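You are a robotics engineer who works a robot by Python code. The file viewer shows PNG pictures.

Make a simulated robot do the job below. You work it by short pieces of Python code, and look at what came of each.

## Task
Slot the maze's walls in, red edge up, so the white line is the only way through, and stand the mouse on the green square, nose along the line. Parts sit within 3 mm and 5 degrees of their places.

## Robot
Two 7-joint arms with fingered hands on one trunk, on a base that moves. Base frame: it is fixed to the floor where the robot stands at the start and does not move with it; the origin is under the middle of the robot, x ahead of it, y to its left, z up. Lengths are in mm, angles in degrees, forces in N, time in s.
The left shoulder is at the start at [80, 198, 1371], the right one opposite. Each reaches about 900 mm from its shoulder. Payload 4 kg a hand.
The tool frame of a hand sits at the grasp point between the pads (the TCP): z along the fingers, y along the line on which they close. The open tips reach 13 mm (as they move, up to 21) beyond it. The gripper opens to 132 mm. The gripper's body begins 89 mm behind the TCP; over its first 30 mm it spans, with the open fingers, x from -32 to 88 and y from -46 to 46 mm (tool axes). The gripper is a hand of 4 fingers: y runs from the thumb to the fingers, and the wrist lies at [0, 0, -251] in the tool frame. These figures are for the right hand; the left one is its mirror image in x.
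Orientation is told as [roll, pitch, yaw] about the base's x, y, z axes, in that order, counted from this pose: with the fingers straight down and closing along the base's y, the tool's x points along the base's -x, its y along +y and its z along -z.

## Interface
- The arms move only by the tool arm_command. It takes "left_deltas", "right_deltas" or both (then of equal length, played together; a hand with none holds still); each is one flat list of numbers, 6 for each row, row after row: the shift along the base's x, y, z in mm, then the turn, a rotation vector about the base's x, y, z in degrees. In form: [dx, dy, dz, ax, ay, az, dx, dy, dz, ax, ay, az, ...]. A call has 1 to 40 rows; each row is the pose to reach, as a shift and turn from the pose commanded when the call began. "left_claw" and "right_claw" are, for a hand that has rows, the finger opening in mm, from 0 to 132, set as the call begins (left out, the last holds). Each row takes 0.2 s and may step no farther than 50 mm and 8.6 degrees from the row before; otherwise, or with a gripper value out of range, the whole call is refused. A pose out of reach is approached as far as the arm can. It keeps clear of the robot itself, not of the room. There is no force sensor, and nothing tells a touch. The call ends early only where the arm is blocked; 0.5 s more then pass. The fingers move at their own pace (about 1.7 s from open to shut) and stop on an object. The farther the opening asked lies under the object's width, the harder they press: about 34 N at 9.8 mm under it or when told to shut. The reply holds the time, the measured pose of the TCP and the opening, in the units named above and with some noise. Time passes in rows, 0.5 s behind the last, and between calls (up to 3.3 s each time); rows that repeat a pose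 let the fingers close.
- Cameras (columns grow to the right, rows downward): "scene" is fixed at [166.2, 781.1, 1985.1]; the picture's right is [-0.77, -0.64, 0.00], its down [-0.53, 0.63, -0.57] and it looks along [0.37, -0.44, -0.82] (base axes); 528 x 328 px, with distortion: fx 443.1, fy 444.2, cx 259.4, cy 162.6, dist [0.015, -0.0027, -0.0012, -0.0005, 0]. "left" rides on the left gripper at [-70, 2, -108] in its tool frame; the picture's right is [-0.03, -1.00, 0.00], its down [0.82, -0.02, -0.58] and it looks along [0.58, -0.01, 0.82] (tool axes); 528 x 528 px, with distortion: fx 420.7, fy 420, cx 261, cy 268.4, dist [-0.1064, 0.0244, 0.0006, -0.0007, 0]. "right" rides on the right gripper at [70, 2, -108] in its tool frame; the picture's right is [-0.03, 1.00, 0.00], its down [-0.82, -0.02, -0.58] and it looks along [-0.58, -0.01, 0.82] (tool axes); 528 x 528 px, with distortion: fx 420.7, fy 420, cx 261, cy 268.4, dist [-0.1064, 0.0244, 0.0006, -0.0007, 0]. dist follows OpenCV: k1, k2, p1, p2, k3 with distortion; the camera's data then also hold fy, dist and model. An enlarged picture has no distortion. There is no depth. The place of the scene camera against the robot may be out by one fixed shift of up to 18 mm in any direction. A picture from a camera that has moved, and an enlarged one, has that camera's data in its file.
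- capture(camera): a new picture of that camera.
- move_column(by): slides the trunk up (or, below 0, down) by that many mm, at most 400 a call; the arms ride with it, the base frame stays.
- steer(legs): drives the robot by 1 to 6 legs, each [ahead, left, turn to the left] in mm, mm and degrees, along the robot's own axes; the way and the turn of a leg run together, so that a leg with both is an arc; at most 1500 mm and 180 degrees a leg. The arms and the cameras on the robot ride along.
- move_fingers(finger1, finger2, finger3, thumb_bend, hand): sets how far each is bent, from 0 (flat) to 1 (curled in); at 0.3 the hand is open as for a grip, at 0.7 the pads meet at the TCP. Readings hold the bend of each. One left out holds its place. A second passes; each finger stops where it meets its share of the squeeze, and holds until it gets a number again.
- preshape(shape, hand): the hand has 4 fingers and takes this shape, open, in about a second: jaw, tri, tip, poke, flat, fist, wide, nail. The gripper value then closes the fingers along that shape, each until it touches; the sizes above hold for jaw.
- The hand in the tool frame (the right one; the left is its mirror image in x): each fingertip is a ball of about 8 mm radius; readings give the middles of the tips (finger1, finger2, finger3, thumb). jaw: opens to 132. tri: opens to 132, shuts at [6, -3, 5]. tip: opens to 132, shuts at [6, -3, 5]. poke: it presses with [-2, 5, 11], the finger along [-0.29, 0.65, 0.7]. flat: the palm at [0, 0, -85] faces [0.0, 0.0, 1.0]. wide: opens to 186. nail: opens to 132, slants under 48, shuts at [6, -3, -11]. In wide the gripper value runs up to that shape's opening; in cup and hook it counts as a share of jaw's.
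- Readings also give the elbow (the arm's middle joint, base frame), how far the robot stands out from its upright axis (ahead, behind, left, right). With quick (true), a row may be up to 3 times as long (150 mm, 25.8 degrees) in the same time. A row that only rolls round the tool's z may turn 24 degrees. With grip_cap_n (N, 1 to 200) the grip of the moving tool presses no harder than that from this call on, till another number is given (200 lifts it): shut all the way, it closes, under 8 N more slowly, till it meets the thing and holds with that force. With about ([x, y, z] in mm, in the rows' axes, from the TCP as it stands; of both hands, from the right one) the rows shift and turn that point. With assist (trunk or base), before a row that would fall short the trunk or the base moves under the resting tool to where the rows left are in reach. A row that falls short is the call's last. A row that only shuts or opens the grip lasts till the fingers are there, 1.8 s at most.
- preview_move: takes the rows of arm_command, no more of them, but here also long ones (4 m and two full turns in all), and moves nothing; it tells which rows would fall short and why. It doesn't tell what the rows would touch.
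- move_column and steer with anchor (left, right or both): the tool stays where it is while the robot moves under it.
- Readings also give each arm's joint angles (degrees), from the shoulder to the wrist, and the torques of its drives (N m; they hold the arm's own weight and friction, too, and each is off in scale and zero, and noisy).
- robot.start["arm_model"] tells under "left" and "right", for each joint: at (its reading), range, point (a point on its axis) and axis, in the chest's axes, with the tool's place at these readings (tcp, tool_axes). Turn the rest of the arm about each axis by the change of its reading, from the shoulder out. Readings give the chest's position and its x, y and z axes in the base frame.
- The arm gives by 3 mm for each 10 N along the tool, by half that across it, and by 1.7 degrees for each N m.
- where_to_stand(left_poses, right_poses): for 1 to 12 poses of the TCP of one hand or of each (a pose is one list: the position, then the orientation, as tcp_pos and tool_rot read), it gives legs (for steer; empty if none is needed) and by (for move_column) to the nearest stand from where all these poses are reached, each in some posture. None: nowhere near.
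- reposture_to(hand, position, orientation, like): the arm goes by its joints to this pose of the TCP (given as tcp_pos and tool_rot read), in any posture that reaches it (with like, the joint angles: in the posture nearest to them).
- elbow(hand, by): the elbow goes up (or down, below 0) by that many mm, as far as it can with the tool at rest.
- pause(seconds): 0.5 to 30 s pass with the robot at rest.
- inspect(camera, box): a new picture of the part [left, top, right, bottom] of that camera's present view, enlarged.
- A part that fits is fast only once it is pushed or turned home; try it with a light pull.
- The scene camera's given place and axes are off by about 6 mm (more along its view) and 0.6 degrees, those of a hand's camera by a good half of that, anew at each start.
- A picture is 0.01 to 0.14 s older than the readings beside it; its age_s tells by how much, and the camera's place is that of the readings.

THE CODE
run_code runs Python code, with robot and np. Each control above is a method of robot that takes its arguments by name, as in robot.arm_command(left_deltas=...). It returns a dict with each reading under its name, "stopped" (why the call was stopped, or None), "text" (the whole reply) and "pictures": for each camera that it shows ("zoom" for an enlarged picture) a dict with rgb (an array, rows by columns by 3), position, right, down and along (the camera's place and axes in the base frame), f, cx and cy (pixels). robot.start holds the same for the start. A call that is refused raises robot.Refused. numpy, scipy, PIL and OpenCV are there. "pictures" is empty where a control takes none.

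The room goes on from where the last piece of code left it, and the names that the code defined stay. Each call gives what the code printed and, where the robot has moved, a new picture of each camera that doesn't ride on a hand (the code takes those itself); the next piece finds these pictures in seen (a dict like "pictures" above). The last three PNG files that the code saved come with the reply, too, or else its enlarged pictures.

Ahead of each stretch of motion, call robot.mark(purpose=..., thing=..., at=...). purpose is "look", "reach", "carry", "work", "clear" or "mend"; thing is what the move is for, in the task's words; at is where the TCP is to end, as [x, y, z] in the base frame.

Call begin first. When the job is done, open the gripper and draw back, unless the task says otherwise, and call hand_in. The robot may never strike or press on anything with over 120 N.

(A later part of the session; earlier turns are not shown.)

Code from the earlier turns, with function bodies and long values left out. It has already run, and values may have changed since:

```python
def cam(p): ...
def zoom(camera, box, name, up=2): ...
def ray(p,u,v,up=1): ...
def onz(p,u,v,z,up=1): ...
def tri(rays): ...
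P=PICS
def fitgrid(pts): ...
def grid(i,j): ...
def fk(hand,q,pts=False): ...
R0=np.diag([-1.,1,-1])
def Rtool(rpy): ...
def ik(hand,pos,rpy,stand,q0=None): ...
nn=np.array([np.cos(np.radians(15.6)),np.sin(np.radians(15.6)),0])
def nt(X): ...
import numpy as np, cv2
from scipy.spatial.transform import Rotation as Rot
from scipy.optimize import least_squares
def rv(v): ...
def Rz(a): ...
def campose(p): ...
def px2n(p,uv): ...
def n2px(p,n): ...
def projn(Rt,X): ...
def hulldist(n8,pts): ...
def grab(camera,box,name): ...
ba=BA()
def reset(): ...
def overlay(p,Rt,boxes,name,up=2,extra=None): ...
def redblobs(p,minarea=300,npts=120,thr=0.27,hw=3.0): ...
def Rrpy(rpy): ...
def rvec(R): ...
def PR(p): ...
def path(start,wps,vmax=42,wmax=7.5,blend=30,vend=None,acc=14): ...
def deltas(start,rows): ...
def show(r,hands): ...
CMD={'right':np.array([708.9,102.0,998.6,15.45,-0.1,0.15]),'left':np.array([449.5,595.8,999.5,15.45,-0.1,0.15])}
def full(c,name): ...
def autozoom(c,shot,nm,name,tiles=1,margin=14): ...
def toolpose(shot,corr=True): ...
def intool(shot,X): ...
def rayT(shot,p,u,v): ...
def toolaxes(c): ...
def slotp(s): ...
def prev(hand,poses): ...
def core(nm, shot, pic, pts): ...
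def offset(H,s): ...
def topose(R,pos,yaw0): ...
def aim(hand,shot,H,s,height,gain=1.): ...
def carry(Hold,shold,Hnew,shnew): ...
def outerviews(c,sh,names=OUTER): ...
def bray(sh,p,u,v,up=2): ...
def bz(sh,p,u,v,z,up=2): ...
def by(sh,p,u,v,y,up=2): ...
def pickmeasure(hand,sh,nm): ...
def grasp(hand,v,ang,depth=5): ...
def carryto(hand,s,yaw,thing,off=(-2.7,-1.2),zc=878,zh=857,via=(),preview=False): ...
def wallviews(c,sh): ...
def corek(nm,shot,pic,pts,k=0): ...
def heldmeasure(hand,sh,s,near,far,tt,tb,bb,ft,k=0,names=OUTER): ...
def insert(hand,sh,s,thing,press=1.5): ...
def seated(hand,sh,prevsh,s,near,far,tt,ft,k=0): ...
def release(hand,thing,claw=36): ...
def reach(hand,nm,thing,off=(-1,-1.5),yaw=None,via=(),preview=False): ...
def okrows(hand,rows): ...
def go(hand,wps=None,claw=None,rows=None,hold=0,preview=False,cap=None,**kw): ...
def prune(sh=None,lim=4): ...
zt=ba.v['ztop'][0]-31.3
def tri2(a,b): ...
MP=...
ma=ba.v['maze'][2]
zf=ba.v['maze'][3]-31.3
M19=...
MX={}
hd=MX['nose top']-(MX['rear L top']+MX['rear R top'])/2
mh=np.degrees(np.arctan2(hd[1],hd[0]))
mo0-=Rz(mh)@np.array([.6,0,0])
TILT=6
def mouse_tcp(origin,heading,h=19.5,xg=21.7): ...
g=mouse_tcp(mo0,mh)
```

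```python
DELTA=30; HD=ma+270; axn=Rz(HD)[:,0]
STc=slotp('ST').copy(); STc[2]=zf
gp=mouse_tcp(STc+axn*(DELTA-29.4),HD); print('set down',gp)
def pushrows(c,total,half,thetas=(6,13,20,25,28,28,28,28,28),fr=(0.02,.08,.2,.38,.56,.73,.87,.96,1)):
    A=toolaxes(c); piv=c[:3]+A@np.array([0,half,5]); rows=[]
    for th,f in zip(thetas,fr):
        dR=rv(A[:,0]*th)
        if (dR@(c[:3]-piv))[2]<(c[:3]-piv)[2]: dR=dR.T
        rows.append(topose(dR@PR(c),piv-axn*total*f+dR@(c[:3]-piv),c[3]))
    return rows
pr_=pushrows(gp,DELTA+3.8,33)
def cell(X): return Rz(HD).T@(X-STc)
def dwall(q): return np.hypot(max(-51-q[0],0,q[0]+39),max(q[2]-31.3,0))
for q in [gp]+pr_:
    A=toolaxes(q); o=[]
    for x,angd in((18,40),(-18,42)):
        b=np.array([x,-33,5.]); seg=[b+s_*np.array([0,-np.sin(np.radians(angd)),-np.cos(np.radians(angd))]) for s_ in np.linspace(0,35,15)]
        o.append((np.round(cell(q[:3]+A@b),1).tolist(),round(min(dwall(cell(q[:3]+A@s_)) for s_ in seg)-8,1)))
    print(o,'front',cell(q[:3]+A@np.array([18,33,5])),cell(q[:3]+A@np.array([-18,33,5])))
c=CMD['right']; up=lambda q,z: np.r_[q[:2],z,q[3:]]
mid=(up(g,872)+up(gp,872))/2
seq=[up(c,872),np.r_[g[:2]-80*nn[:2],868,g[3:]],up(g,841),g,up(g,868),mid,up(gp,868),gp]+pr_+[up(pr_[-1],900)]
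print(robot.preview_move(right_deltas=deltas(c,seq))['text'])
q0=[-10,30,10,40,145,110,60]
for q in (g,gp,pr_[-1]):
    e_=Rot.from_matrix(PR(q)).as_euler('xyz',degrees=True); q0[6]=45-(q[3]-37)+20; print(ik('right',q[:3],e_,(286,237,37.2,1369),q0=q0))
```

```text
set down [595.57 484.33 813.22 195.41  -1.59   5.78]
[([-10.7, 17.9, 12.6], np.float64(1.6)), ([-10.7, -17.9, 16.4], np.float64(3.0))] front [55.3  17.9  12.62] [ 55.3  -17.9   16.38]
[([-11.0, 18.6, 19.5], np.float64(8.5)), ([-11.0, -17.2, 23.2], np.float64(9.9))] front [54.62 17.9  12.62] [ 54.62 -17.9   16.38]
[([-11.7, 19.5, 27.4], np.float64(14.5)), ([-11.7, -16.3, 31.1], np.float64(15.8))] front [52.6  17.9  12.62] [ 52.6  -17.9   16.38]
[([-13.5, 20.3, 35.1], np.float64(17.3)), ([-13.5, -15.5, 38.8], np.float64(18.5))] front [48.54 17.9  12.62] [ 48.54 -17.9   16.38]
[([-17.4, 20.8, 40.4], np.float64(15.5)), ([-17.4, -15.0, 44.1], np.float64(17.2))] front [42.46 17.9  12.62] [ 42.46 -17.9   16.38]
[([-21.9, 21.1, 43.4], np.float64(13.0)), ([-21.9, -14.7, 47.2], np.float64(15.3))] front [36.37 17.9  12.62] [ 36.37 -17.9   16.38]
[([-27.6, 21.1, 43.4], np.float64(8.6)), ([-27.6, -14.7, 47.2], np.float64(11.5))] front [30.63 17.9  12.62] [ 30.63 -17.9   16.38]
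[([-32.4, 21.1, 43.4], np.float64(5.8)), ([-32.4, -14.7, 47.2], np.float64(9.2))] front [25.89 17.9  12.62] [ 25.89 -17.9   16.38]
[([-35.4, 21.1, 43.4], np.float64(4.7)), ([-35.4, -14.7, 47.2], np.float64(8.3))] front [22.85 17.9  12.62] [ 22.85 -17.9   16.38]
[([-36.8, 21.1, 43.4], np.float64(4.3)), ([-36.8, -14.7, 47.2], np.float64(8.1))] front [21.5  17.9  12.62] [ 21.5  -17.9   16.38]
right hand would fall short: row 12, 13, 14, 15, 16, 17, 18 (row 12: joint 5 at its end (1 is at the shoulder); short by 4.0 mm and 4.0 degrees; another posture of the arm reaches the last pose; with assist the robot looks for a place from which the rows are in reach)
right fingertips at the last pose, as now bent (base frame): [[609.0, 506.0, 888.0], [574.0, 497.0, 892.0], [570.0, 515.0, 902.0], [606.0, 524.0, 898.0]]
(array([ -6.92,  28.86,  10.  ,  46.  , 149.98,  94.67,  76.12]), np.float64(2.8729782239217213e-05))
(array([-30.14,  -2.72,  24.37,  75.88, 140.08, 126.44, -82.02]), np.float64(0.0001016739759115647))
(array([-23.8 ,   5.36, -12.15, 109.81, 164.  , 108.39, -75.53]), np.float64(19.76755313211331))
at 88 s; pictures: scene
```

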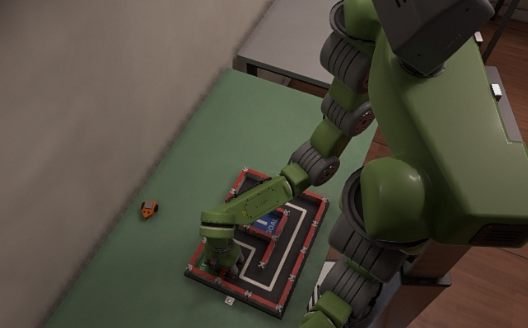

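```python
def pushrows(c,total,half,lean=0,roll=26,ft=(.22,.46,.7,.9,1,1,1,1,1),fl=(.4,.8,1,1,1,1,1,1,1),fr=(0.02,.07,.18,.36,.55,.73,.87,.96,1),dz=0):
    A=toolaxes(c); piv=c[:3]+A@np.array([0,half,5]); rows=[]; lat=Rz(HD)[:,1]
    for a,l,f in zip(ft,fl,fr):
        dR=rv(lat*roll*a)@rv(axn*(TILT-lean)*l)
        rows.append(topose(dR@PR(c),piv-axn*total*f+np.array([0,0,dz*l])+dR@(c[:3]-piv),c[3]))
    return rows
def pushreport(rows,half=33):
    for q in rows:
        A=toolaxes(q); o=[]
        for x,angd in((18,40),(-18,42)):
            b=np.array([x,-half,5.]); seg=[b+s_*np.array([0,-np.sin(np.radians(angd)),-np.cos(np.radians(angd))]) for s_ in np.linspace(0,35,15)]
            o.append((np.round(cell(q[:3]+A@b),1).tolist(),float(round(min(dwall(cell(q[:3]+A@s_)) for s_ in seg)-8,1))))
        print(o,'front',cell(q[:3]+A@np.array([18,half,5])),cell(q[:3]+A@np.array([-18,half,5])))
for lean in (0,-5):
    pr_=pushrows(gp,DELTA+3.8,33,lean=lean,roll=26 if lean==0 else 28)
    if lean==0: pushreport(pr_)
    seq=[up(c,872),np.r_[g[:2]-80*nn[:2],868,g[3:]],up(g,841),g,up(g,868),mid,up(gp,868),gp]+pr_+[up(pr_[-1],900)]
    print(lean,robot.preview_move(right_deltas=deltas(c,seq))['text'])
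    q=pr_[-1]; e_=Rot.from_matrix(PR(q)).as_euler('xyz',degrees=True); print(ik('right',q[:3],e_,(286,237,37.2,1369),q0=[-30,-3,24,76,140,126,-82]))
```

```text
[([-11.2, 18.0, 20.0], 8.6), ([-10.9, -18.0, 22.2], 9.2)] front [54.51 17.96 13.38] [ 54.74 -17.96  15.62]
[([-11.7, 18.0, 27.8], 14.5), ([-11.6, -18.0, 28.5], 14.4)] front [52.86 18.   14.13] [ 53.01 -18.    14.87]
[([-13.5, 18.0, 35.1], 17.1), ([-13.5, -18.0, 35.1], 16.9)] front [49.22 18.   14.5 ] [ 49.22 -18.    14.5 ]
[([-17.4, 18.0, 40.7], 15.5), ([-17.4, -18.0, 40.7], 15.5)] front [43.13 18.   14.5 ] [ 43.13 -18.    14.5 ]
[([-22.6, 18.0, 43.4], 12.4), ([-22.6, -18.0, 43.4], 12.4)] front [36.71 18.   14.5 ] [ 36.71 -18.    14.5 ]
[([-28.7, 18.0, 43.4], 7.9), ([-28.7, -18.0, 43.4], 7.9)] front [30.63 18.   14.5 ] [ 30.63 -18.    14.5 ]
[([-33.4, 18.0, 43.4], 5.4), ([-33.4, -18.0, 43.4], 5.4)] front [25.89 18.   14.5 ] [ 25.89 -18.    14.5 ]
[([-36.5, 18.0, 43.4], 4.4), ([-36.5, -18.0, 43.4], 4.4)] front [22.85 18.   14.5 ] [ 22.85 -18.    14.5 ]
[([-37.8, 18.0, 43.4], 4.2), ([-37.8, -18.0, 43.4], 4.2)] front [21.5 18.  14.5] [ 21.5 -18.   14.5]
0 right hand would fall short: row 13, 14, 15, 16, 17 (row 13: joint 5 at its end (1 is at the shoulder); short by 6.0 mm and 3.0 degrees; another posture of the arm reaches the last pose; with assist the robot looks for a place from which the rows are in reach)
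right fingertips at the last pose, as now bent (base frame): [[607.0, 506.0, 891.0], [573.0, 497.0, 891.0], [568.0, 515.0, 900.0], [604.0, 524.0, 899.0]]
(array([-26.34,   2.26, -12.14, 112.08, 164.  , 100.91, -72.1 ]), np.float64(8.18792905511888))
-5 right hand would fall short: row 13, 14, 15, 16, 17 (row 13: joint 5 at its end (1 is at the shoulder); short by 6.0 mm and 4.0 degrees; another posture of the arm reaches the last pose; with assist the robot looks for a place from which the rows are in reach)
right fingertips at the last pose, as now bent (base frame): [[608.0, 505.0, 892.0], [573.0, 497.0, 889.0], [568.0, 515.0, 899.0], [604.0, 522.0, 901.0]]
(array([-28.7 ,  -1.4 , -12.14, 114.96, 164.  ,  92.68, -65.72]), np.float64(8.161835871139253))
at 88 s; pictures: scene
```

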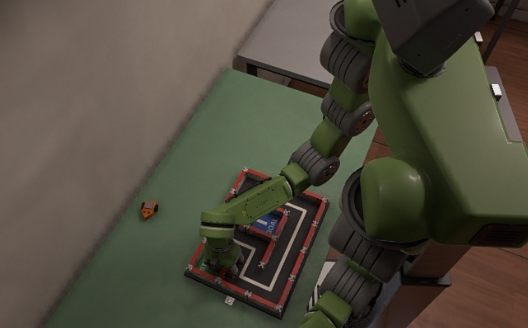

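```python
for cz in (1339,1309,1279):
    print(cz)
    for nm,q in (('pick',g),('pickup',up(g,868)),('mid',mid),('over',up(gp,868)),('set',gp),('push6',pushrows(gp,33.8,33,lean=6,roll=27)[-1]),('push0',pushrows(gp,33.8,33,lean=0)[-1])):
        e_=Rot.from_matrix(PR(q)).as_euler('xyz',degrees=True); s_,e=ik('right',q[:3],e_,(286,237,37.2,cz),q0=[-30,-10,35,80,130,130,75-(q[3]-30)]); print('  ',nm,np.round(s_),round(e,1))
```

```text
1339
   pick [ -7.  26.  15.  50. 147. 102.  73.] 0.0
   pickup [ -7.  22.  24.  55. 139. 118.  65.] 0.0
   mid [-17.   3.  37.  67. 129. 136. -20.] 0.0
   over [-30. -10.  44.  74. 126. 147. -95.] 0.0
   set [-30.  -6.  32.  75. 136. 133. -86.] 0.0
   push6 [-22.   6. -12. 114. 164. 114. -81.] 7.9
   push0 [-25.   2. -12. 117. 164. 106. -75.] 0.1
1309
   pick [ -7.  24.  19.  53. 143. 109.  69.] 0.0
   pickup [ -7.  21.  28.  57. 135. 124.  61.] 0.0
   mid [-17.   1.  44.  65. 125. 143. -24.] 0.0
   over [ -30.  -14.   55.   70.  121.  152. -100.] 0.0
   set [-30.  -8.  38.  76. 130. 141. -91.] 0.0
   push6 [-21.  -2.   4. 109. 164. 118. -83.] 0.0
   push0 [-25. -19.  30.  97. 163. 108. -75.] 0.0
1279
   pick [ -7.  22.  23.  55. 140. 116.  65.] 0.0
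   pickup [ -7.  21.  32.  57. 131. 131.  57.] 0.0
   mid [-17.  -1.  53.  61. 120. 148. -28.] 0.0
   over [ -30.  -18.   67.   63.  118.  156. -103.] 0.0
   set [-30. -11.  46.  74. 125. 148. -96.] 0.0
   push6 [-21. -16.  33.  96. 163. 120. -83.] 0.0
   push0 [-25. -19.  33. 100. 160. 115. -77.] 0.0
at 88 s; pictures: none, as the robot has not moved
```

```python
p=full('left','L2')
```

```text
L2 cam [ 280.3  776.1 1106.8] [ 0.62 -0.78  0.  ] [-0.45 -0.36 -0.82]
at 88 s; pictures: L2.png
```

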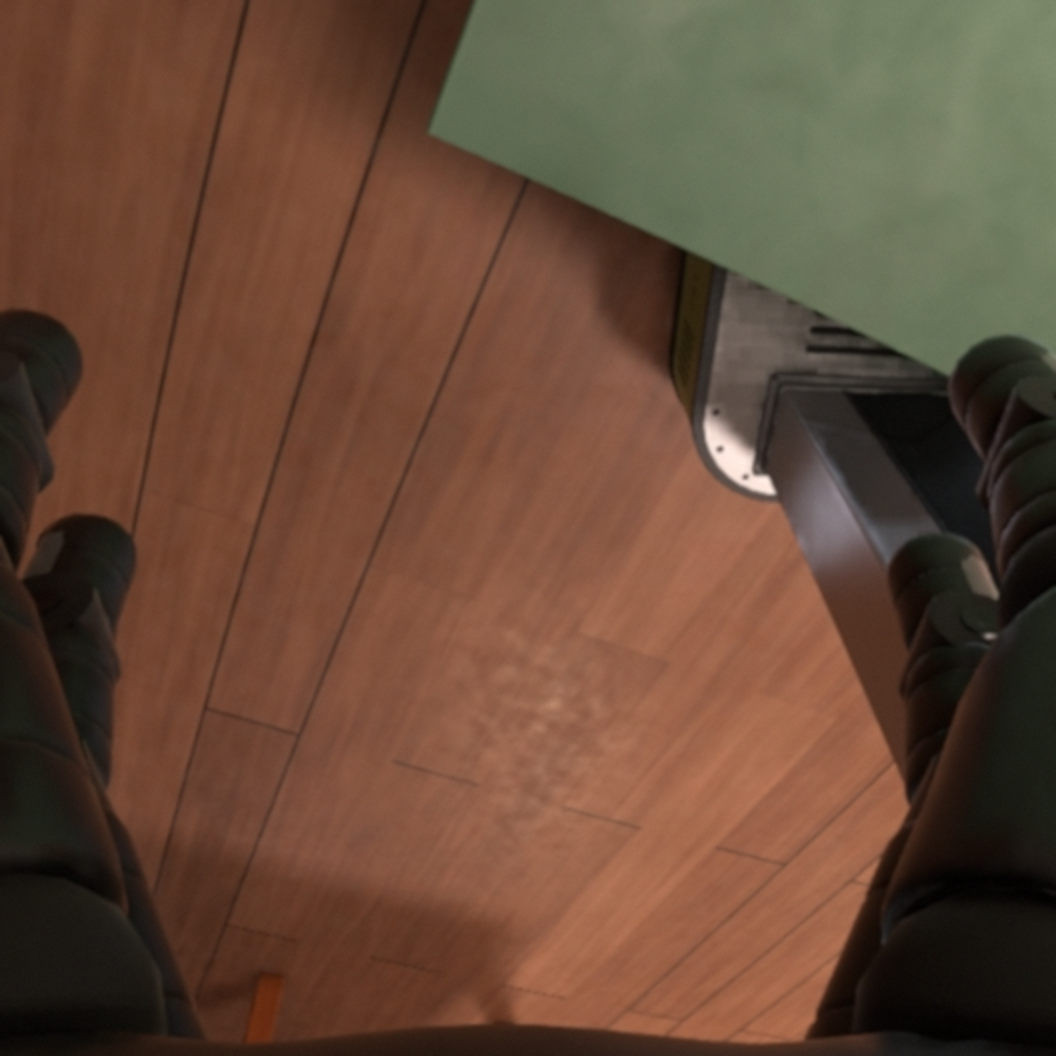

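```python
release('right','sixth wall')
c=CMD['right']; gq=g.copy(); gq[:2]-=np.array([0,-1.])
robot.mark(purpose='reach',thing='mouse',at=[float(x) for x in g[:3]])
r=go('right',[up(c,880),np.r_[gq[:2]-70*nn[:2],932,gq[3:]],up(gq,932)],claw=58,blend=40)
r=robot.move_column(by=-90); CMD['right'][2]-=90; CMD['left'][2]-=90; show(r,['right']); print(r['left_tcp_pos'])
p=full('right','R27'); zoom('right',[170,95,360,285],'R27m');
```

```text
t 89.7 stopped None chest [285.1, 236.1, 1369.9]
right tcp [548.1, 491.4, 816.5] [1.0, -0.3, 106.2] gap 35.9 
  cmd [546.95 494.34 817.91 106.15  -0.44   1.  ] q [-40.0, -6.1, 23.7, 82.0, 137.7, 124.2, 17.8] 
  tq [0.45, 8.92, 9.75, 6.57, -0.01, 0.0, -0.02] tips [[17.3, 25.4, 5.2], [-18.9, 25.3, 5.0], [-18.5, -26.0, 5.2], [19.0, -25.5, 5.1]]
t 93.2 stopped None chest [286.8, 238.1, 1368.5]
right tcp [861.9, 498.3, 931.6] [0.0, -5.8, 29.7] gap 57.3 
  cmd [861.35 499.72 932.    29.72   2.97  -5.21] q [-6.8, 25.8, 17.1, 65.7, 132.2, 129.0, 57.5] 
  tq [0.75, 17.09, 12.3, 6.63, 0.08, -0.17, -0.04] tips [[17.8, 37.2, 4.9], [-17.6, 36.6, 5.6], [-18.5, -37.9, 4.8], [18.9, -35.3, 4.7]]
t 94.8 stopped None chest [285.8, 236.7, 1279.8]
right tcp [861.4, 496.6, 841.1] [0.0, -6.0, 29.9] gap 57.3 
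  cmd [861.35 499.72 842.    29.72   2.97  -5.21] q [-6.8, 25.8, 16.4, 66.4, 132.2, 129.0, 57.4] 
  tq [0.54, 16.28, 11.68, 6.03, 0.1, -0.18, 0.06] tips [[17.8, 37.2, 4.9], [-17.6, 36.6, 5.6], [-18.5, -37.9, 4.8], [18.9, -35.3, 4.7]]
[223.5, 731.7, 909.8]
R27 cam [791.3 459.8 943.6] [-0.48  0.88  0.  ] [ 0.58  0.32 -0.75]
R27m 2.71 times; it has an f, cx and cy of its own 1139.8 252.3 482.6 (528, 528, 3)
at 95 s; pictures: scene, R27.png, R27m.png
```

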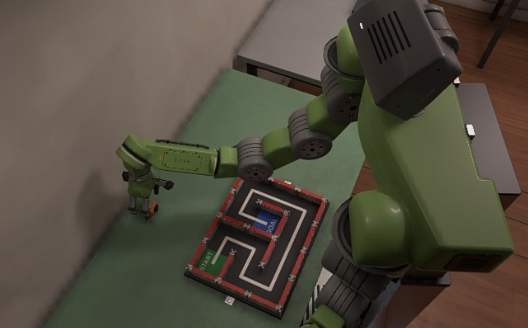

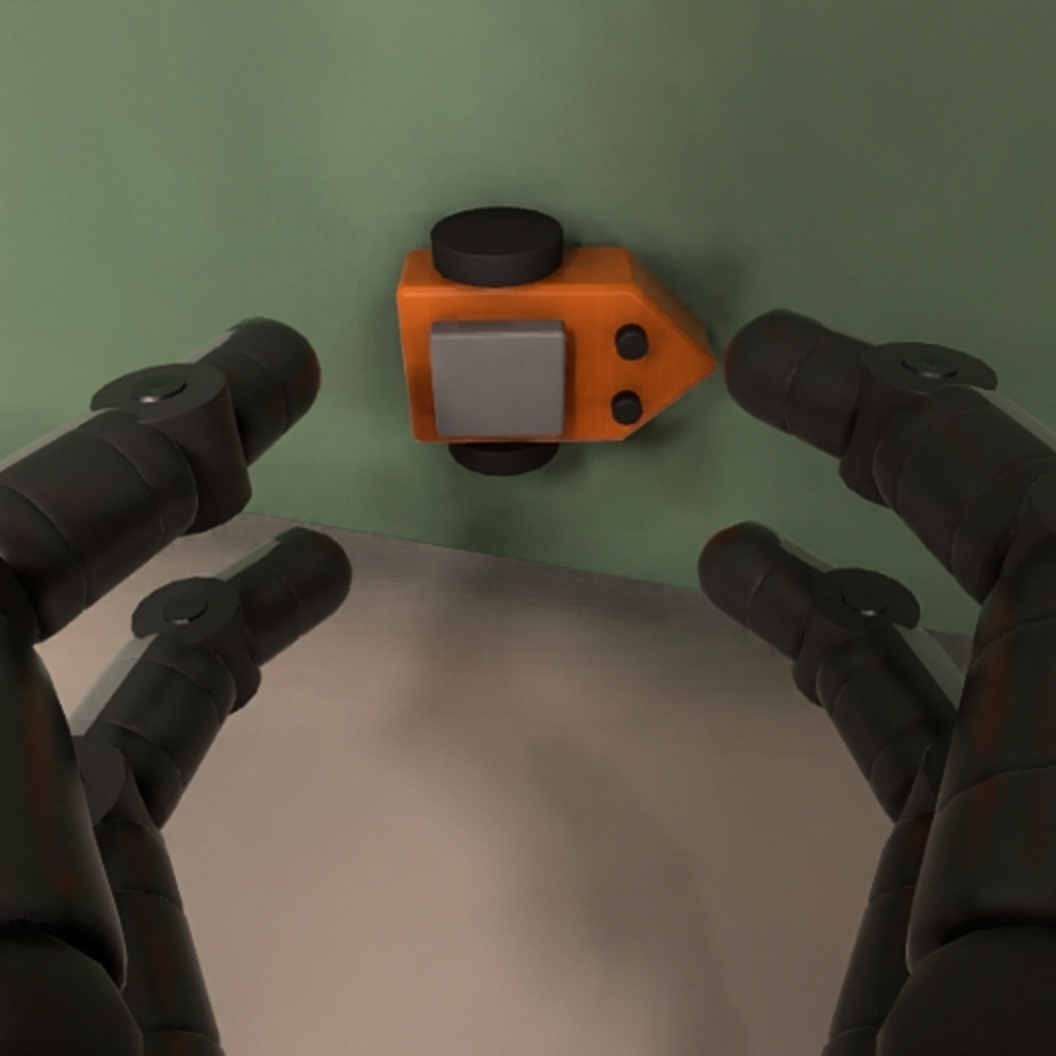

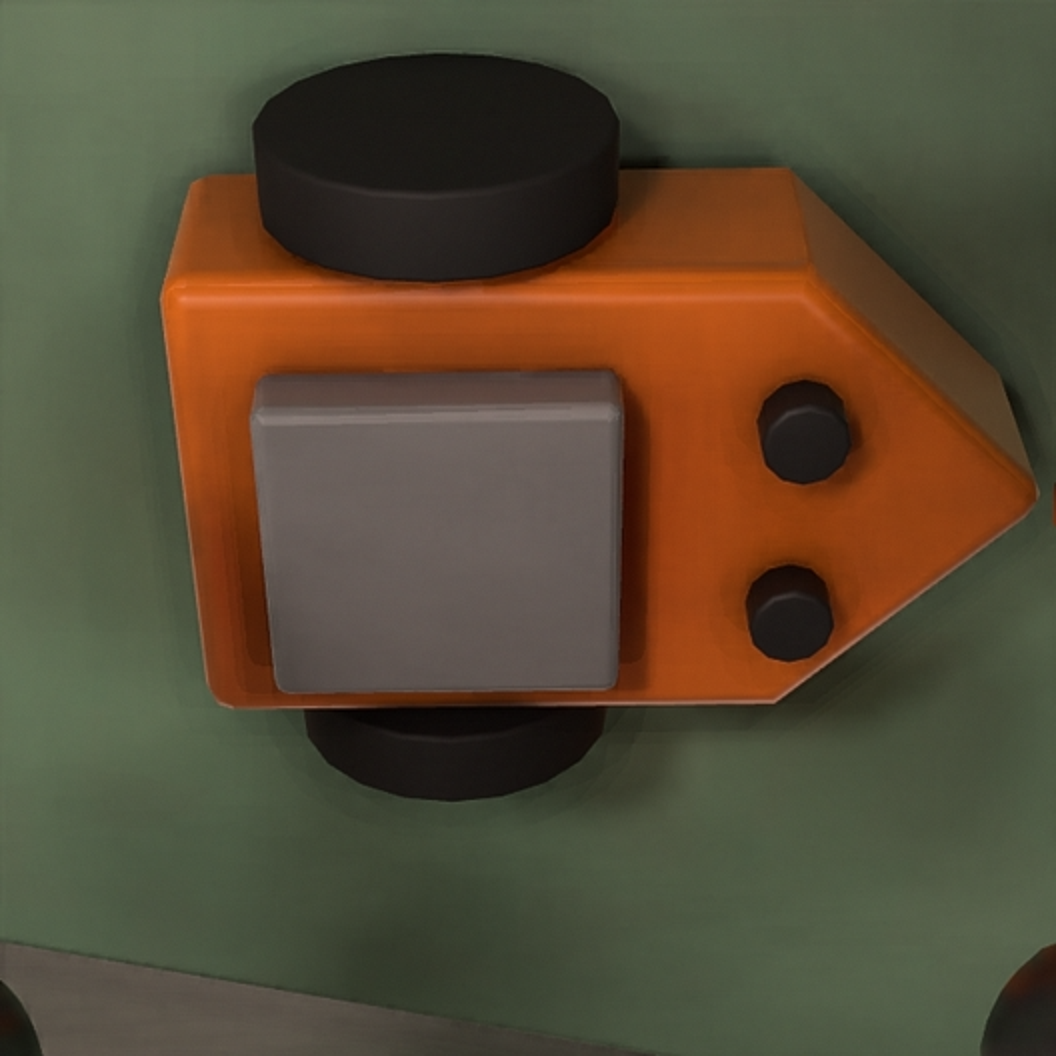

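```python
MM={'eL':(41.7,7,25.1),'eR':(41.7,-7,25.1),'brL':(6.1,10.6,27.1),'bfL':(29.4,10.6,27.1),'bfR':(29.4,-10.6,27.1),'brR':(6.1,-10.6,27.1),'nose':(57.9,0,20.6),'rL':(.6,15.75,20.9),'rR':(.6,-15.75,20.9),
 'sL':(41.4,16,20.8),'sR':(41.4,-16,20.8),'sLb':(41.6,16.3,3.7),'rLb':(.2,16,3.6),'wL':(17.8,23,11.8),'sRb':(41.6,-16.3,3.7),'rRb':(.2,-16,3.6),'wR':(17.8,-23,11.8)}
def fitmouse(sh,obs,x0,flat=True):
    Rt=ba.cam(sh); X=[];N=[];F=[]
    for pic,d in obs:
        for k,uv in d.items(): X.append(MM[k]); N.append(px2n(P[pic],(np.array(uv)+.5)/2-.5)[0]); F.append(k)
    X=np.array(X);N=np.array(N)
    def pose(x): return Rz(x[3])@rv([x[4],x[5],0]),x[:3]
    def f(x):
        R,t=pose(x); n,d=projn(Rt,X@R.T+t); return np.r_[((n-N)*d[:,None]).ravel(),x[4:6]*(2 if flat else .01)]
    s=least_squares(f,np.r_[x0,0,0],loss='soft_l1',f_scale=.3); print('mouse',s.x,'res',dict(zip(F,np.round(np.linalg.norm(s.fun[:-2].reshape(-1,2),axis=1),1).tolist())))
    return s.x,pose(s.x)
ba.shot('R27','right',P['R27'],sig=(.8,.8,.8,.1,.1,.1))
xm,(Rm_,tm_)=fitmouse('R27',[('R27m',dict(eL=(806,443),eR=(790,624),brL=(257,416),bfL=(620,413),bfR=(615,686),brR=(279,689),nose=(1034,497),rL=(170,294),rR=(217,703),sL=(809,282),sR=(775,701),sLb=(790,168),rLb=(196,179),wL=(436,123)))],[*mo0,mh])
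Rt,tp=toolpose('R27'); want=mouse_tcp(tm_,xm[3]); print('now',topose(Rt@R0,tp,30),'want',want)
for k,(u,v_) in enumerate([(425,300),(103,275),(402,277),(126,272)]):
    o,d=rayT('R2',P[f'tip{k}'],u,v_); print('inner',k,o+d*(4.8-o[2])/d[2])
```

```text
mouse [873.56 480.23 784.01 119.44   0.01  -0.02] res {'eL': 0.2, 'eR': 0.3, 'brL': 0.3, 'bfL': 0.3, 'bfR': 0.1, 'brR': 0.1, 'nose': 0.2, 'rL': 0.0, 'rR': 0.2, 'sL': 0.1, 'sR': 0.3, 'sLb': 0.2, 'rLb': 0.3, 'wL': 0.1}
now [862.42 498.39 843.49  29.87   3.    -5.18] want [862.44 498.87 803.48  29.44   2.95  -5.23]
inner 0 [ 16.98 -20.55   4.8 ]
inner 1 [18.49 21.2   4.8 ]
inner 2 [-19.23 -20.1    4.8 ]
inner 3 [-18.69  21.24   4.8 ]
at 95 s; pictures: none, as the robot has not moved
```

```python
c=CMD['right'].copy(); now=topose(Rt@R0,tp,30)
c[:3]+=want[:3]-now[:3]+toolaxes(c)@np.array([.5,-.4,0]); c[3]+=want[3]-now[3]
r=go('right',[c],vmax=25)
r=go('right',claw=30,cap=15)
p=full('right','R28'); zoom('right',[140,140,400,400],'R28m');
```

```text
t 96.2 stopped None chest [285.9, 236.8, 1279.7]
right tcp [861.6, 498.2, 800.8] [0.0, -6.3, 29.2] gap 57.3 
  cmd [861.13 499.61 801.94  29.29   2.97  -5.21] q [-6.9, 26.5, 11.5, 64.6, 138.1, 119.0, 64.1] 
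  tq [-0.02, 15.64, 11.36, 6.66, 0.09, -0.22, 0.02] tips [[17.8, 37.2, 4.9], [-17.6, 36.6, 5.6], [-18.5, -37.9, 4.8], [18.9, -35.3, 4.7]]
t 97.5 stopped None chest [285.9, 236.8, 1279.7]
right tcp [861.6, 498.2, 800.7] [0.0, -6.3, 29.2] gap 35.4 
  cmd [861.13 499.61 801.94  29.29   2.97  -5.21] q [-6.9, 26.5, 11.5, 64.7, 138.1, 119.0, 64.2] 
  tq [0.12, 16.36, 12.05, 6.73, 0.01, -0.17, -0.04] tips [[17.9, 24.9, 4.2], [-17.3, 24.7, 3.0], [-18.8, -24.3, 4.1], [18.8, -23.0, 3.7]]
R28 cam [789.6 459.1 900.6] [-0.47  0.88  0.  ] [ 0.59  0.31 -0.75]
R28m 1.98 times; it has an f, cx and cy of its own 834.2 245.0 260.8 (528, 528, 3)
at 98 s; pictures: scene, R28.png, R28m.png
```

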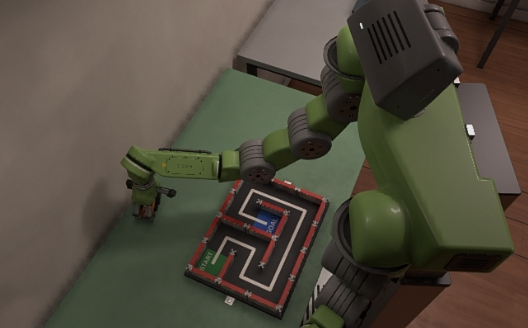

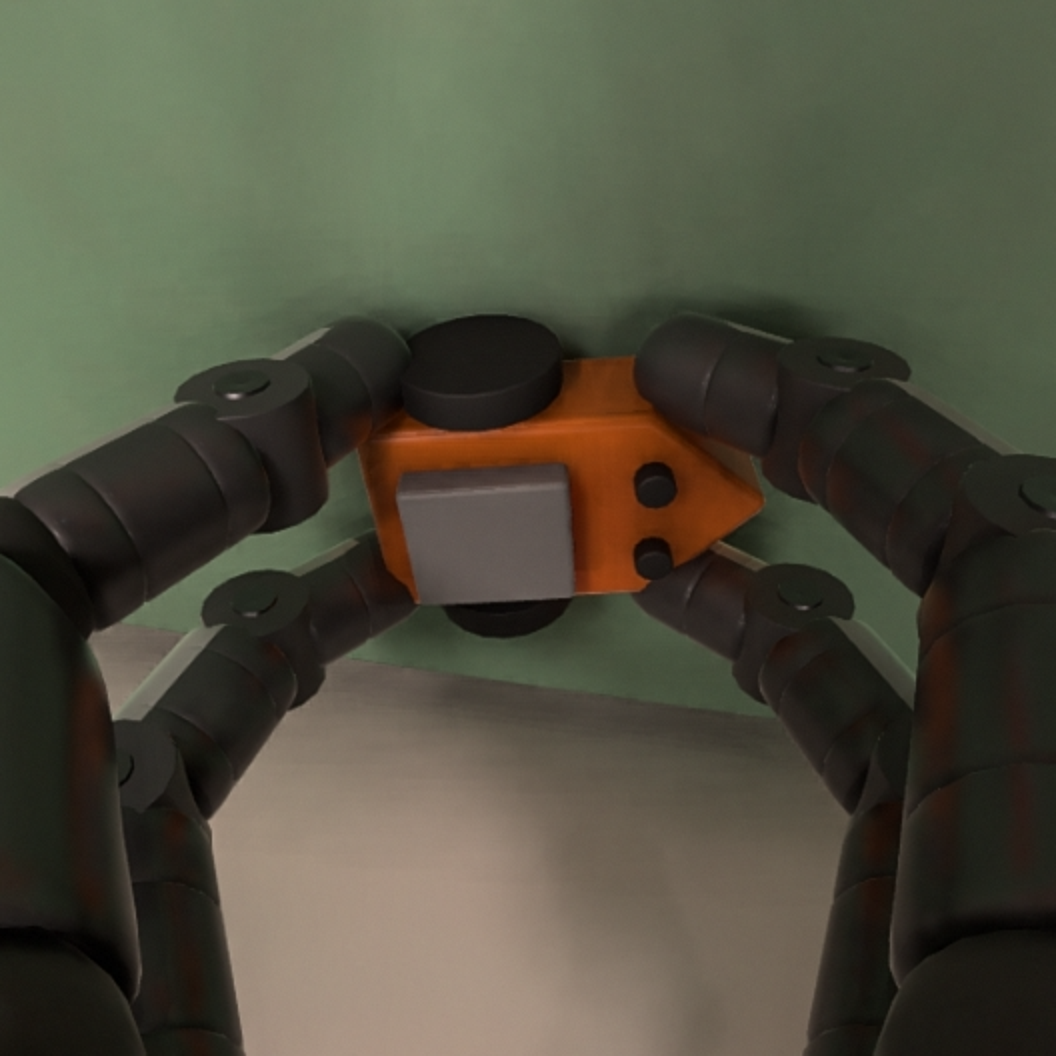

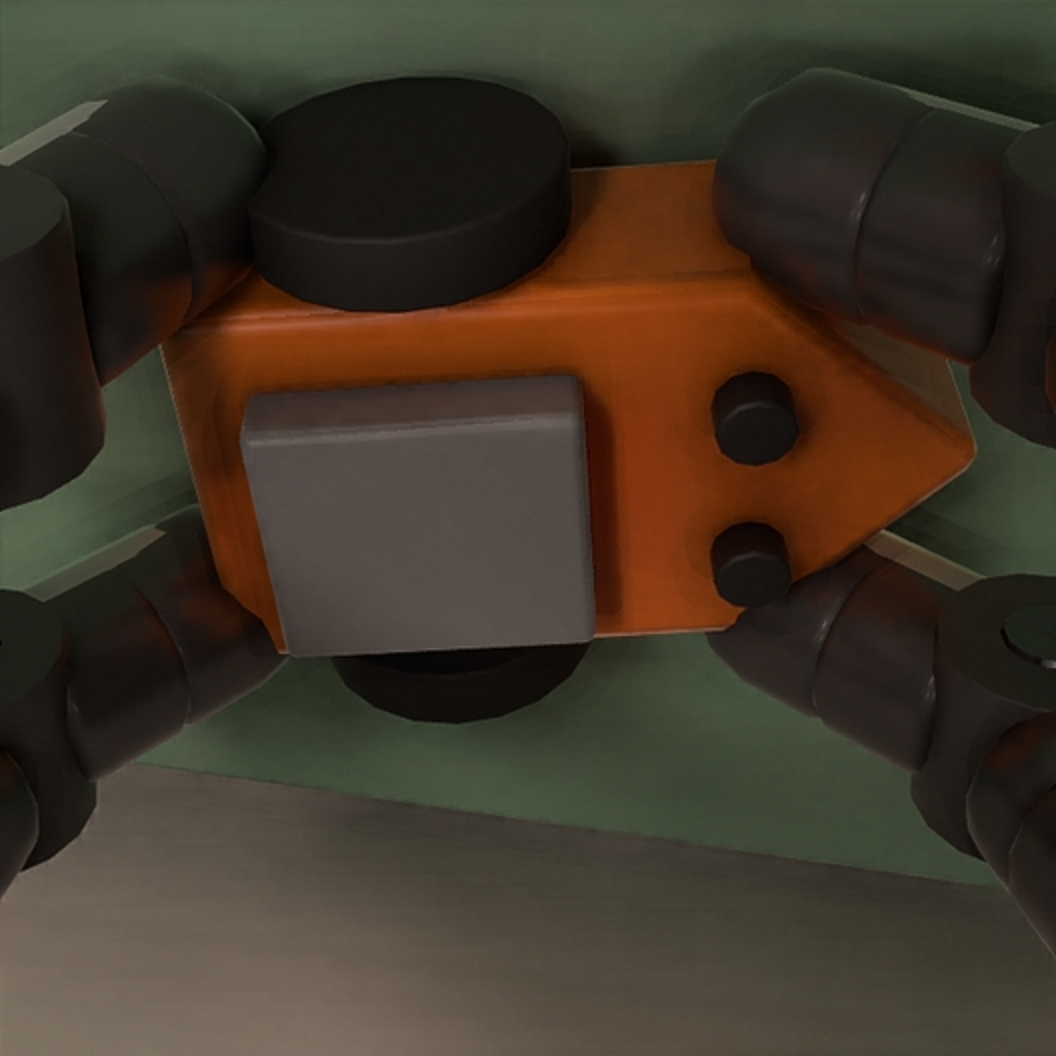

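```python
ba.shot('R28','right',P['R28'],sig=(.8,.8,.8,.1,.1,.1))
xm,(Rm_,tm_)=fitmouse('R28',[('R28m',dict(eL=(755,429),eR=(751,581),brL=(247,441),bfL=(580,419),bfR=(588,638),brR=(293,652),nose=(970,457),rL=(168,340),sL=(752,274),wL=(413,158)))],[*mo0,mh],flat=False)
Rt,tp=toolpose('R28'); Rin=Rt.T@Rm_; tin=Rt.T@(tm_-tp); print('in tool',tin,Rin.T)
def tool_for(origin,heading):
    Rt_=Rz(heading)@Rin.T; return topose(Rt_@R0,origin-Rt_@tin,heading-90)
gp=tool_for(STc+axn*(DELTA-29.4),HD); print('set down',gp)
c=CMD['right']; offm=np.array([0.2,-0.8,-1.2])
gpc=gp.copy(); gpc[:3]-=offm
hov=up(gpc,gpc[2]+38)
wp=[up(c,850),np.r_[c[:2]+(hov[:2]-c[:2])*.3,868,c[3]+12,c[4:]*.6],up(hov,868),hov]
rows=path(c,wp,blend=35); print(len(rows)); print(np.round(rows[::2],1))
pr_=pushrows(gpc,DELTA+3.8,33,lean=0)
print(robot.preview_move(right_deltas=deltas(c,list(rows[1::2])+[hov,gpc]+pr_+[up(pr_[-1],900)]))['text'])
```

```text
mouse [875.79 480.62 782.44 122.64  -1.08  -0.38] res {'eL': 0.3, 'eR': 0.3, 'brL': 0.2, 'bfL': 0.1, 'bfR': 0.5, 'brR': 0.1, 'nose': 0.2, 'rL': 0.7, 'sL': 1.2, 'wL': 0.6}
in tool [ -2.23 -21.36  18.85] [[ 0.06  1.   -0.01]
 [ 0.99 -0.06 -0.09]
 [-0.09 -0.01 -1.  ]]
set down [597.64 484.9  812.15 192.05  -0.66   5.22]
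27
[[861.1 499.6 811.4  29.3   3.   -5.2]
 [831.5 498.  856.5  33.8   2.5  -4.4]
 [774.5 495.  868.   47.5   1.7  -2.8]
 [756.8 494.1 868.   61.9   1.5  -2. ]
 [739.2 493.2 868.   76.3   1.2  -1.2]
 [721.5 492.2 868.   90.7   1.   -0.4]
 [703.9 491.3 868.  105.1   0.7   0.4]
 [686.3 490.4 868.  119.5   0.5   1.2]
 [668.6 489.5 868.  133.9   0.3   2. ]
 [651.  488.5 868.  148.3   0.    2.8]
 [633.3 487.6 868.  162.7  -0.2   3.6]
 [615.7 486.7 868.  177.1  -0.4   4.4]
 [601.  485.9 866.8 189.1  -0.6   5.1]
 [597.4 485.7 851.4 192.1  -0.7   5.2]]
every row is in reach
right fingertips at the last pose, as now bent (base frame): [[612.0, 495.0, 884.0], [577.0, 487.0, 885.0], [568.0, 530.0, 907.0], [604.0, 537.0, 906.0]]
at 98 s; pictures: scene
```

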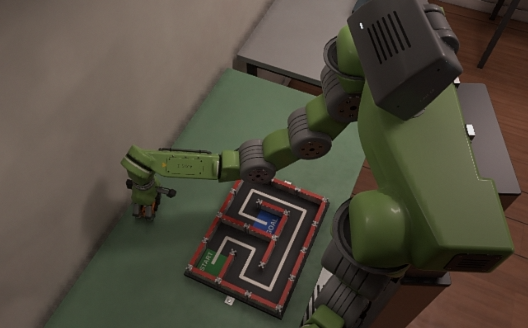

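```python
hov=up(gpc,gpc[2]+14)
robot.mark(purpose='carry',thing='mouse',at=[float(x) for x in gpc[:3]])
wp=[up(c,850),np.r_[c[:2]+(hov[:2]-c[:2])*.3,868,c[3]+12,c[4:]*.6],up(hov,868),hov]
r=go('right',wp,blend=28,acc=11)
p=full('right','R29'); zoom('right',[140,140,400,400],'R29m');
```

```text
t 103.5 stopped None chest [284.6, 236.7, 1279.3]
right tcp [598.5, 483.9, 827.2] [-0.6, -5.8, -168.0] gap 34.1 
  cmd [597.44 485.7  827.35 192.05  -0.66   5.22] q [-29.6, -19.2, 63.6, 61.7, 131.3, 140.0, -87.6] 
  tq [0.46, 9.07, 12.42, 6.4, 0.27, -0.06, -0.01] tips [[17.5, 23.6, 4.2], [-18.1, 25.4, 5.4], [-18.1, -23.1, 4.7], [19.3, -21.4, 4.8]]
R29 cam [676.9 499.3 926.6] [ 0.18 -0.98 -0.01] [-0.65 -0.12 -0.75]
R29m 1.98 times; it has an f, cx and cy of its own 834.2 245.0 260.8 (528, 528, 3)
at 103 s; pictures: scene, R29.png, R29m.png
```

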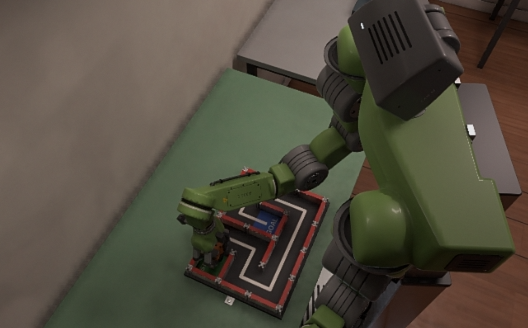

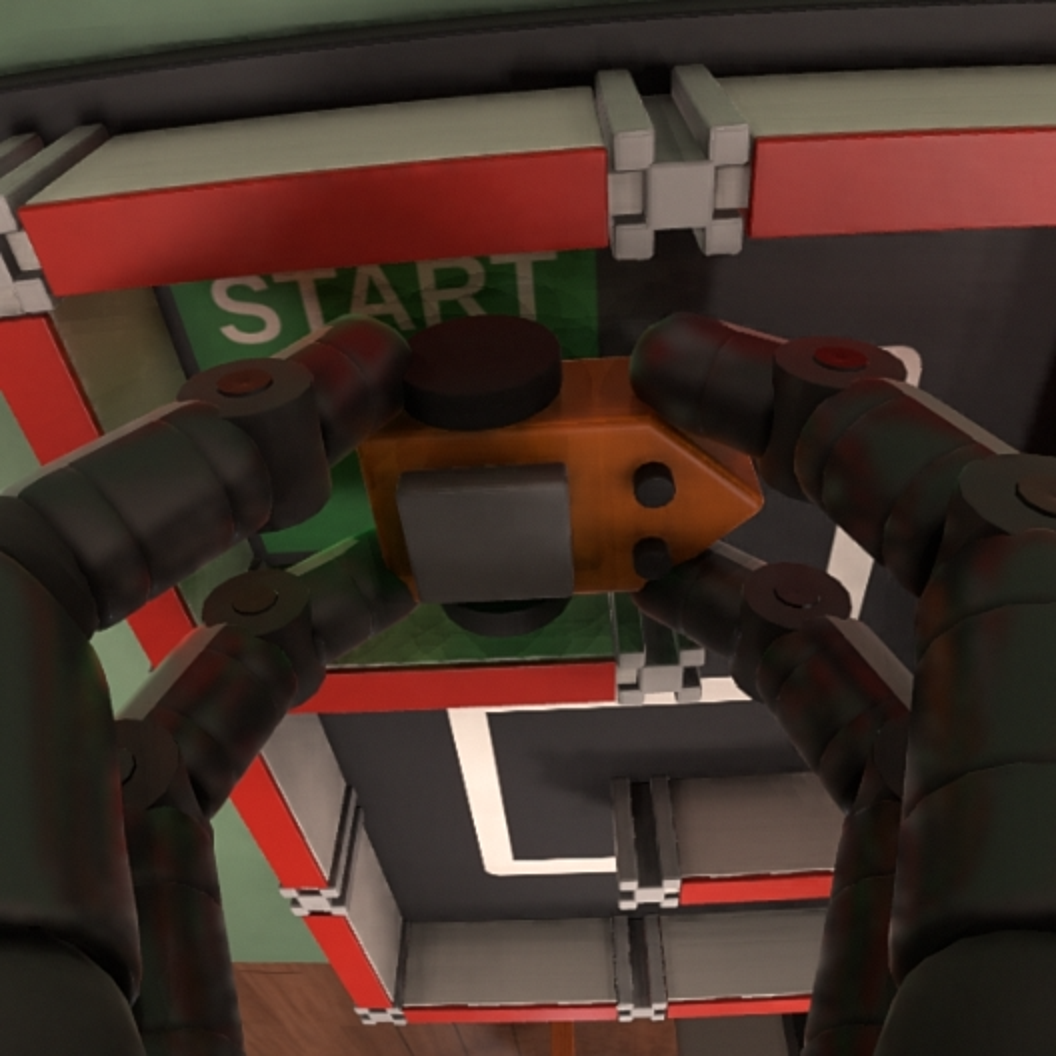

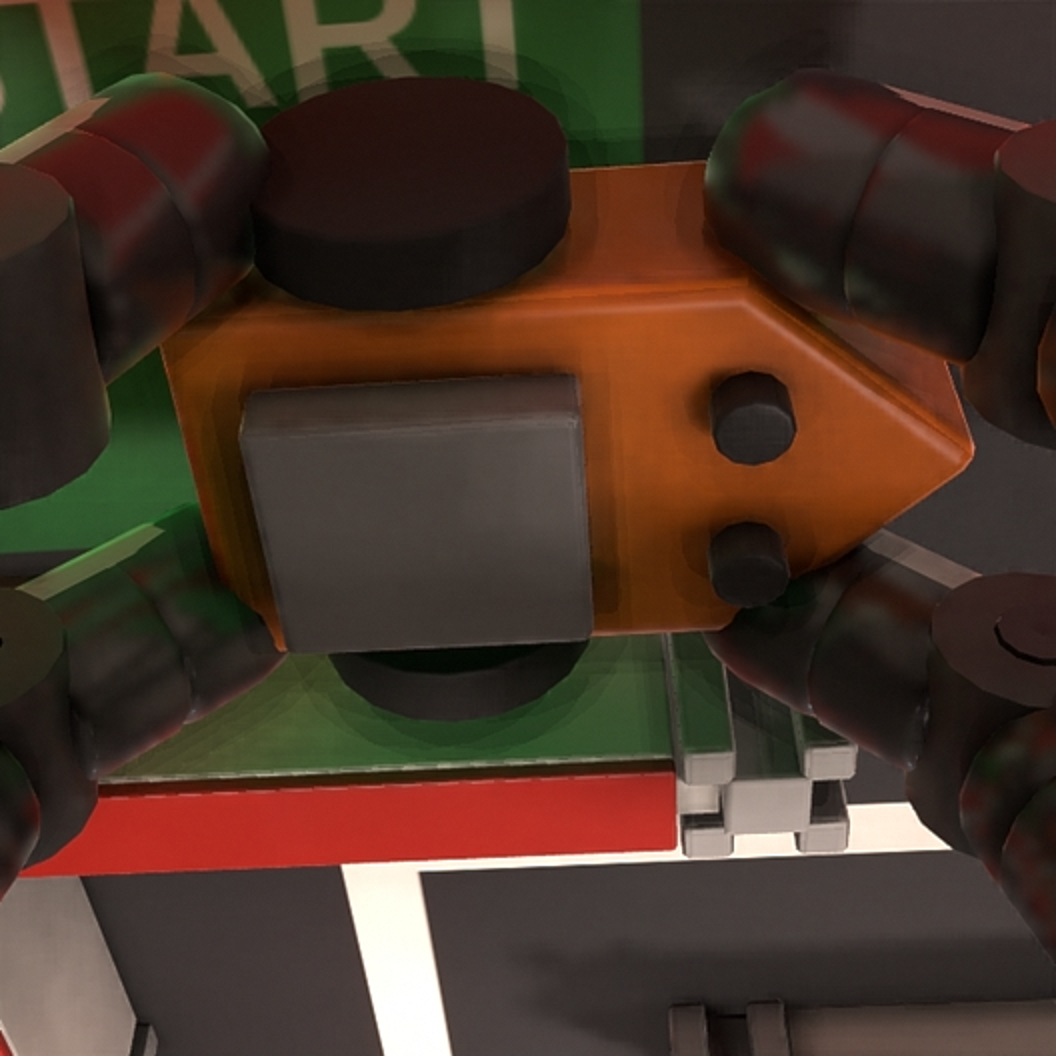

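```python
ba.shot('R29','right',P['R29'],sig=(1.2,1.2,1.2,.1,.1,.1))
corek((0,1),'R29','R29',[(647,165),(714,163),(709,227),(649,229)],2); corek((1,1),'R29','R29m',[(724,784),(812,782),(808,832),(725,834)],2)
ba.solve(free=['n_R29'],fs=20); outerviews('right','R29')
for fs in(6,2): ba.solve(free=['n_R29'],fs=fs)
prune('R29',3); ba.solve(free=['n_R29'],fs=1.5); ba.report(keys=['n_R29'],shots=['R29'])
xm,(Rm_,tm_)=fitmouse('R29',[('R29m',dict(eL=(754,428),eR=(749,580),brL=(245,440),bfL=(578,418),bfR=(586,637),brR=(291,651),nose=(968,457),rL=(167,340),wL=(412,157)))],[*(STc+[0,0,14]),HD],flat=False)
def mousereport(Rm_,tm_): print('centre in cell',cell(tm_+Rm_@np.array([29.4,0,0])),'rot',rvec(Rz(HD).T@Rm_))
mousereport(Rm_,tm_); Rt,tp=toolpose('R29'); print('in tool',Rt.T@(tm_-tp),'off',tp-CMD['right'][:3])
```

```text
[((3, 0.5), 1), ((3, 1.5), 1), ((2.5, 0), 1), ((1.5, 0), 1), ((0.5, 0), 1), ((0.5, 0), 1), ((0, 0.5), 1), ((0, 1.5), 1)]
dropped 2
n_R29 [-0.83 -0.24 -0.21 -0.03 -0.02 -0.05] +- [0.02 0.05 0.07 0.01 0.01 0.01]
R29 (0, 1):0.8 (1, 1):0.9 (3, 0.5):0.2 (3, 1.5):0.1 (2.5, 0):0.3 (1.5, 0):0.6 (0, 0.5):0.4 (0, 1.5):0.6
mouse [588.11 505.32 807.38 285.27  -0.3   -0.16] res {'eL': 0.4, 'eR': 0.2, 'brL': 0.2, 'bfL': 0.1, 'bfR': 0.4, 'brR': 0.1, 'nose': 0.3, 'rL': 0.7, 'wL': 0.7}
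centre in cell [29.49 -1.16 13.72] rot [-0.3  -0.15 -0.14]
in tool [ -2.22 -21.46  19.16] off [-0.8  -0.65 -1.28]
at 103 s; pictures: 299_zoom.png, 300_zoom.png, 301_zoom.png
```

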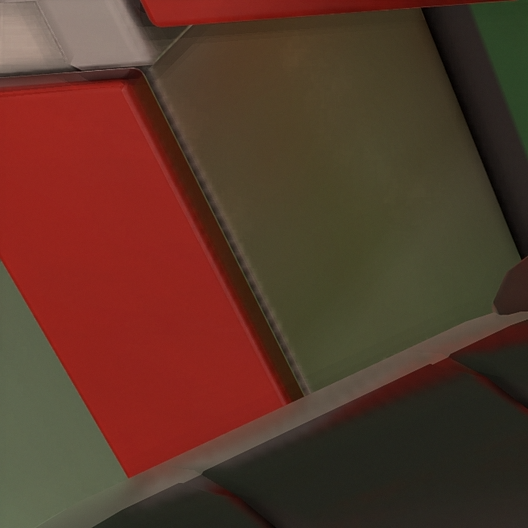

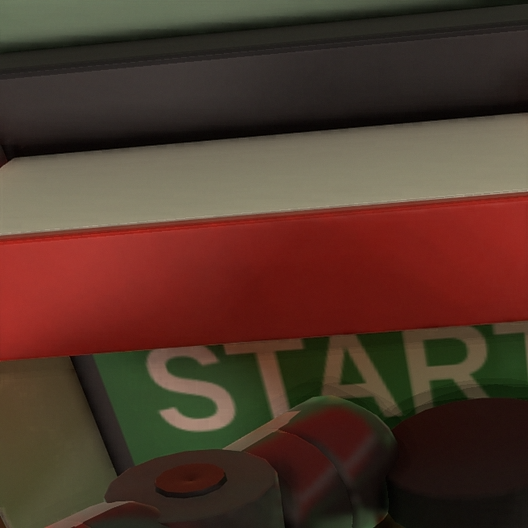

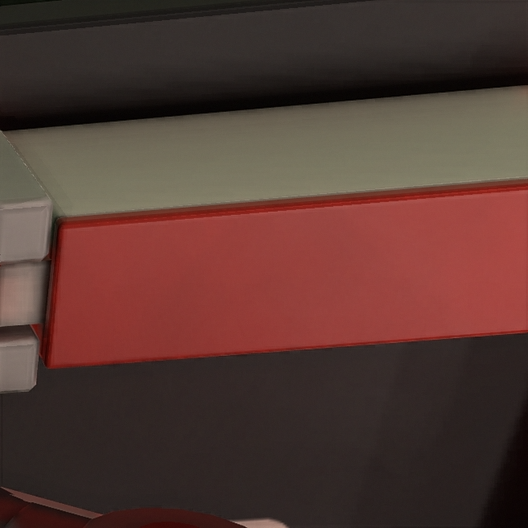

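```python
c=CMD['right'].copy(); c[:3]+=Rz(HD)@np.array([.3,1.16,-14.0]); c[3]+=.14
r=go('right',[c],vend=2,acc=4)
r=go('right',claw=48)
p=full('right','R30'); zoom('right',[140,140,400,400],'R30m');
```

```text
t 104.5 stopped None chest [284.5, 236.7, 1279.3]
right tcp [600.7, 484.8, 812.5] [-0.6, -5.4, -167.5] gap 34.1 
  cmd [598.64 485.72 813.35 192.19  -0.66   5.22] q [-29.6, -18.6, 60.8, 62.6, 133.4, 136.8, -85.9] 
  tq [0.04, 9.03, 12.01, 6.72, 0.23, -0.06, 0.04] tips [[17.5, 23.6, 4.2], [-18.1, 25.4, 5.4], [-18.1, -23.1, 4.7], [19.3, -21.4, 4.8]]
t 106.0 stopped None chest [284.5, 236.6, 1279.3]
right tcp [600.5, 484.7, 812.7] [-0.6, -5.4, -167.5] gap 47.5 
  cmd [598.64 485.72 813.35 192.19  -0.66   5.22] q [-29.6, -18.6, 60.8, 62.6, 133.4, 136.8, -85.9] 
  tq [0.27, 9.16, 12.1, 6.51, 0.1, -0.02, -0.03] tips [[18.5, 31.7, 4.4], [-18.3, 32.7, 5.0], [-17.9, -32.4, 5.4], [19.2, -32.3, 5.8]]
R30 cam [677.6 499.  912.7] [ 0.19 -0.98 -0.01] [-0.64 -0.12 -0.76]
R30m 1.98 times; it has an f, cx and cy of its own 834.2 245.0 260.8 (528, 528, 3)
at 106 s; pictures: scene, R30.png, R30m.png
```

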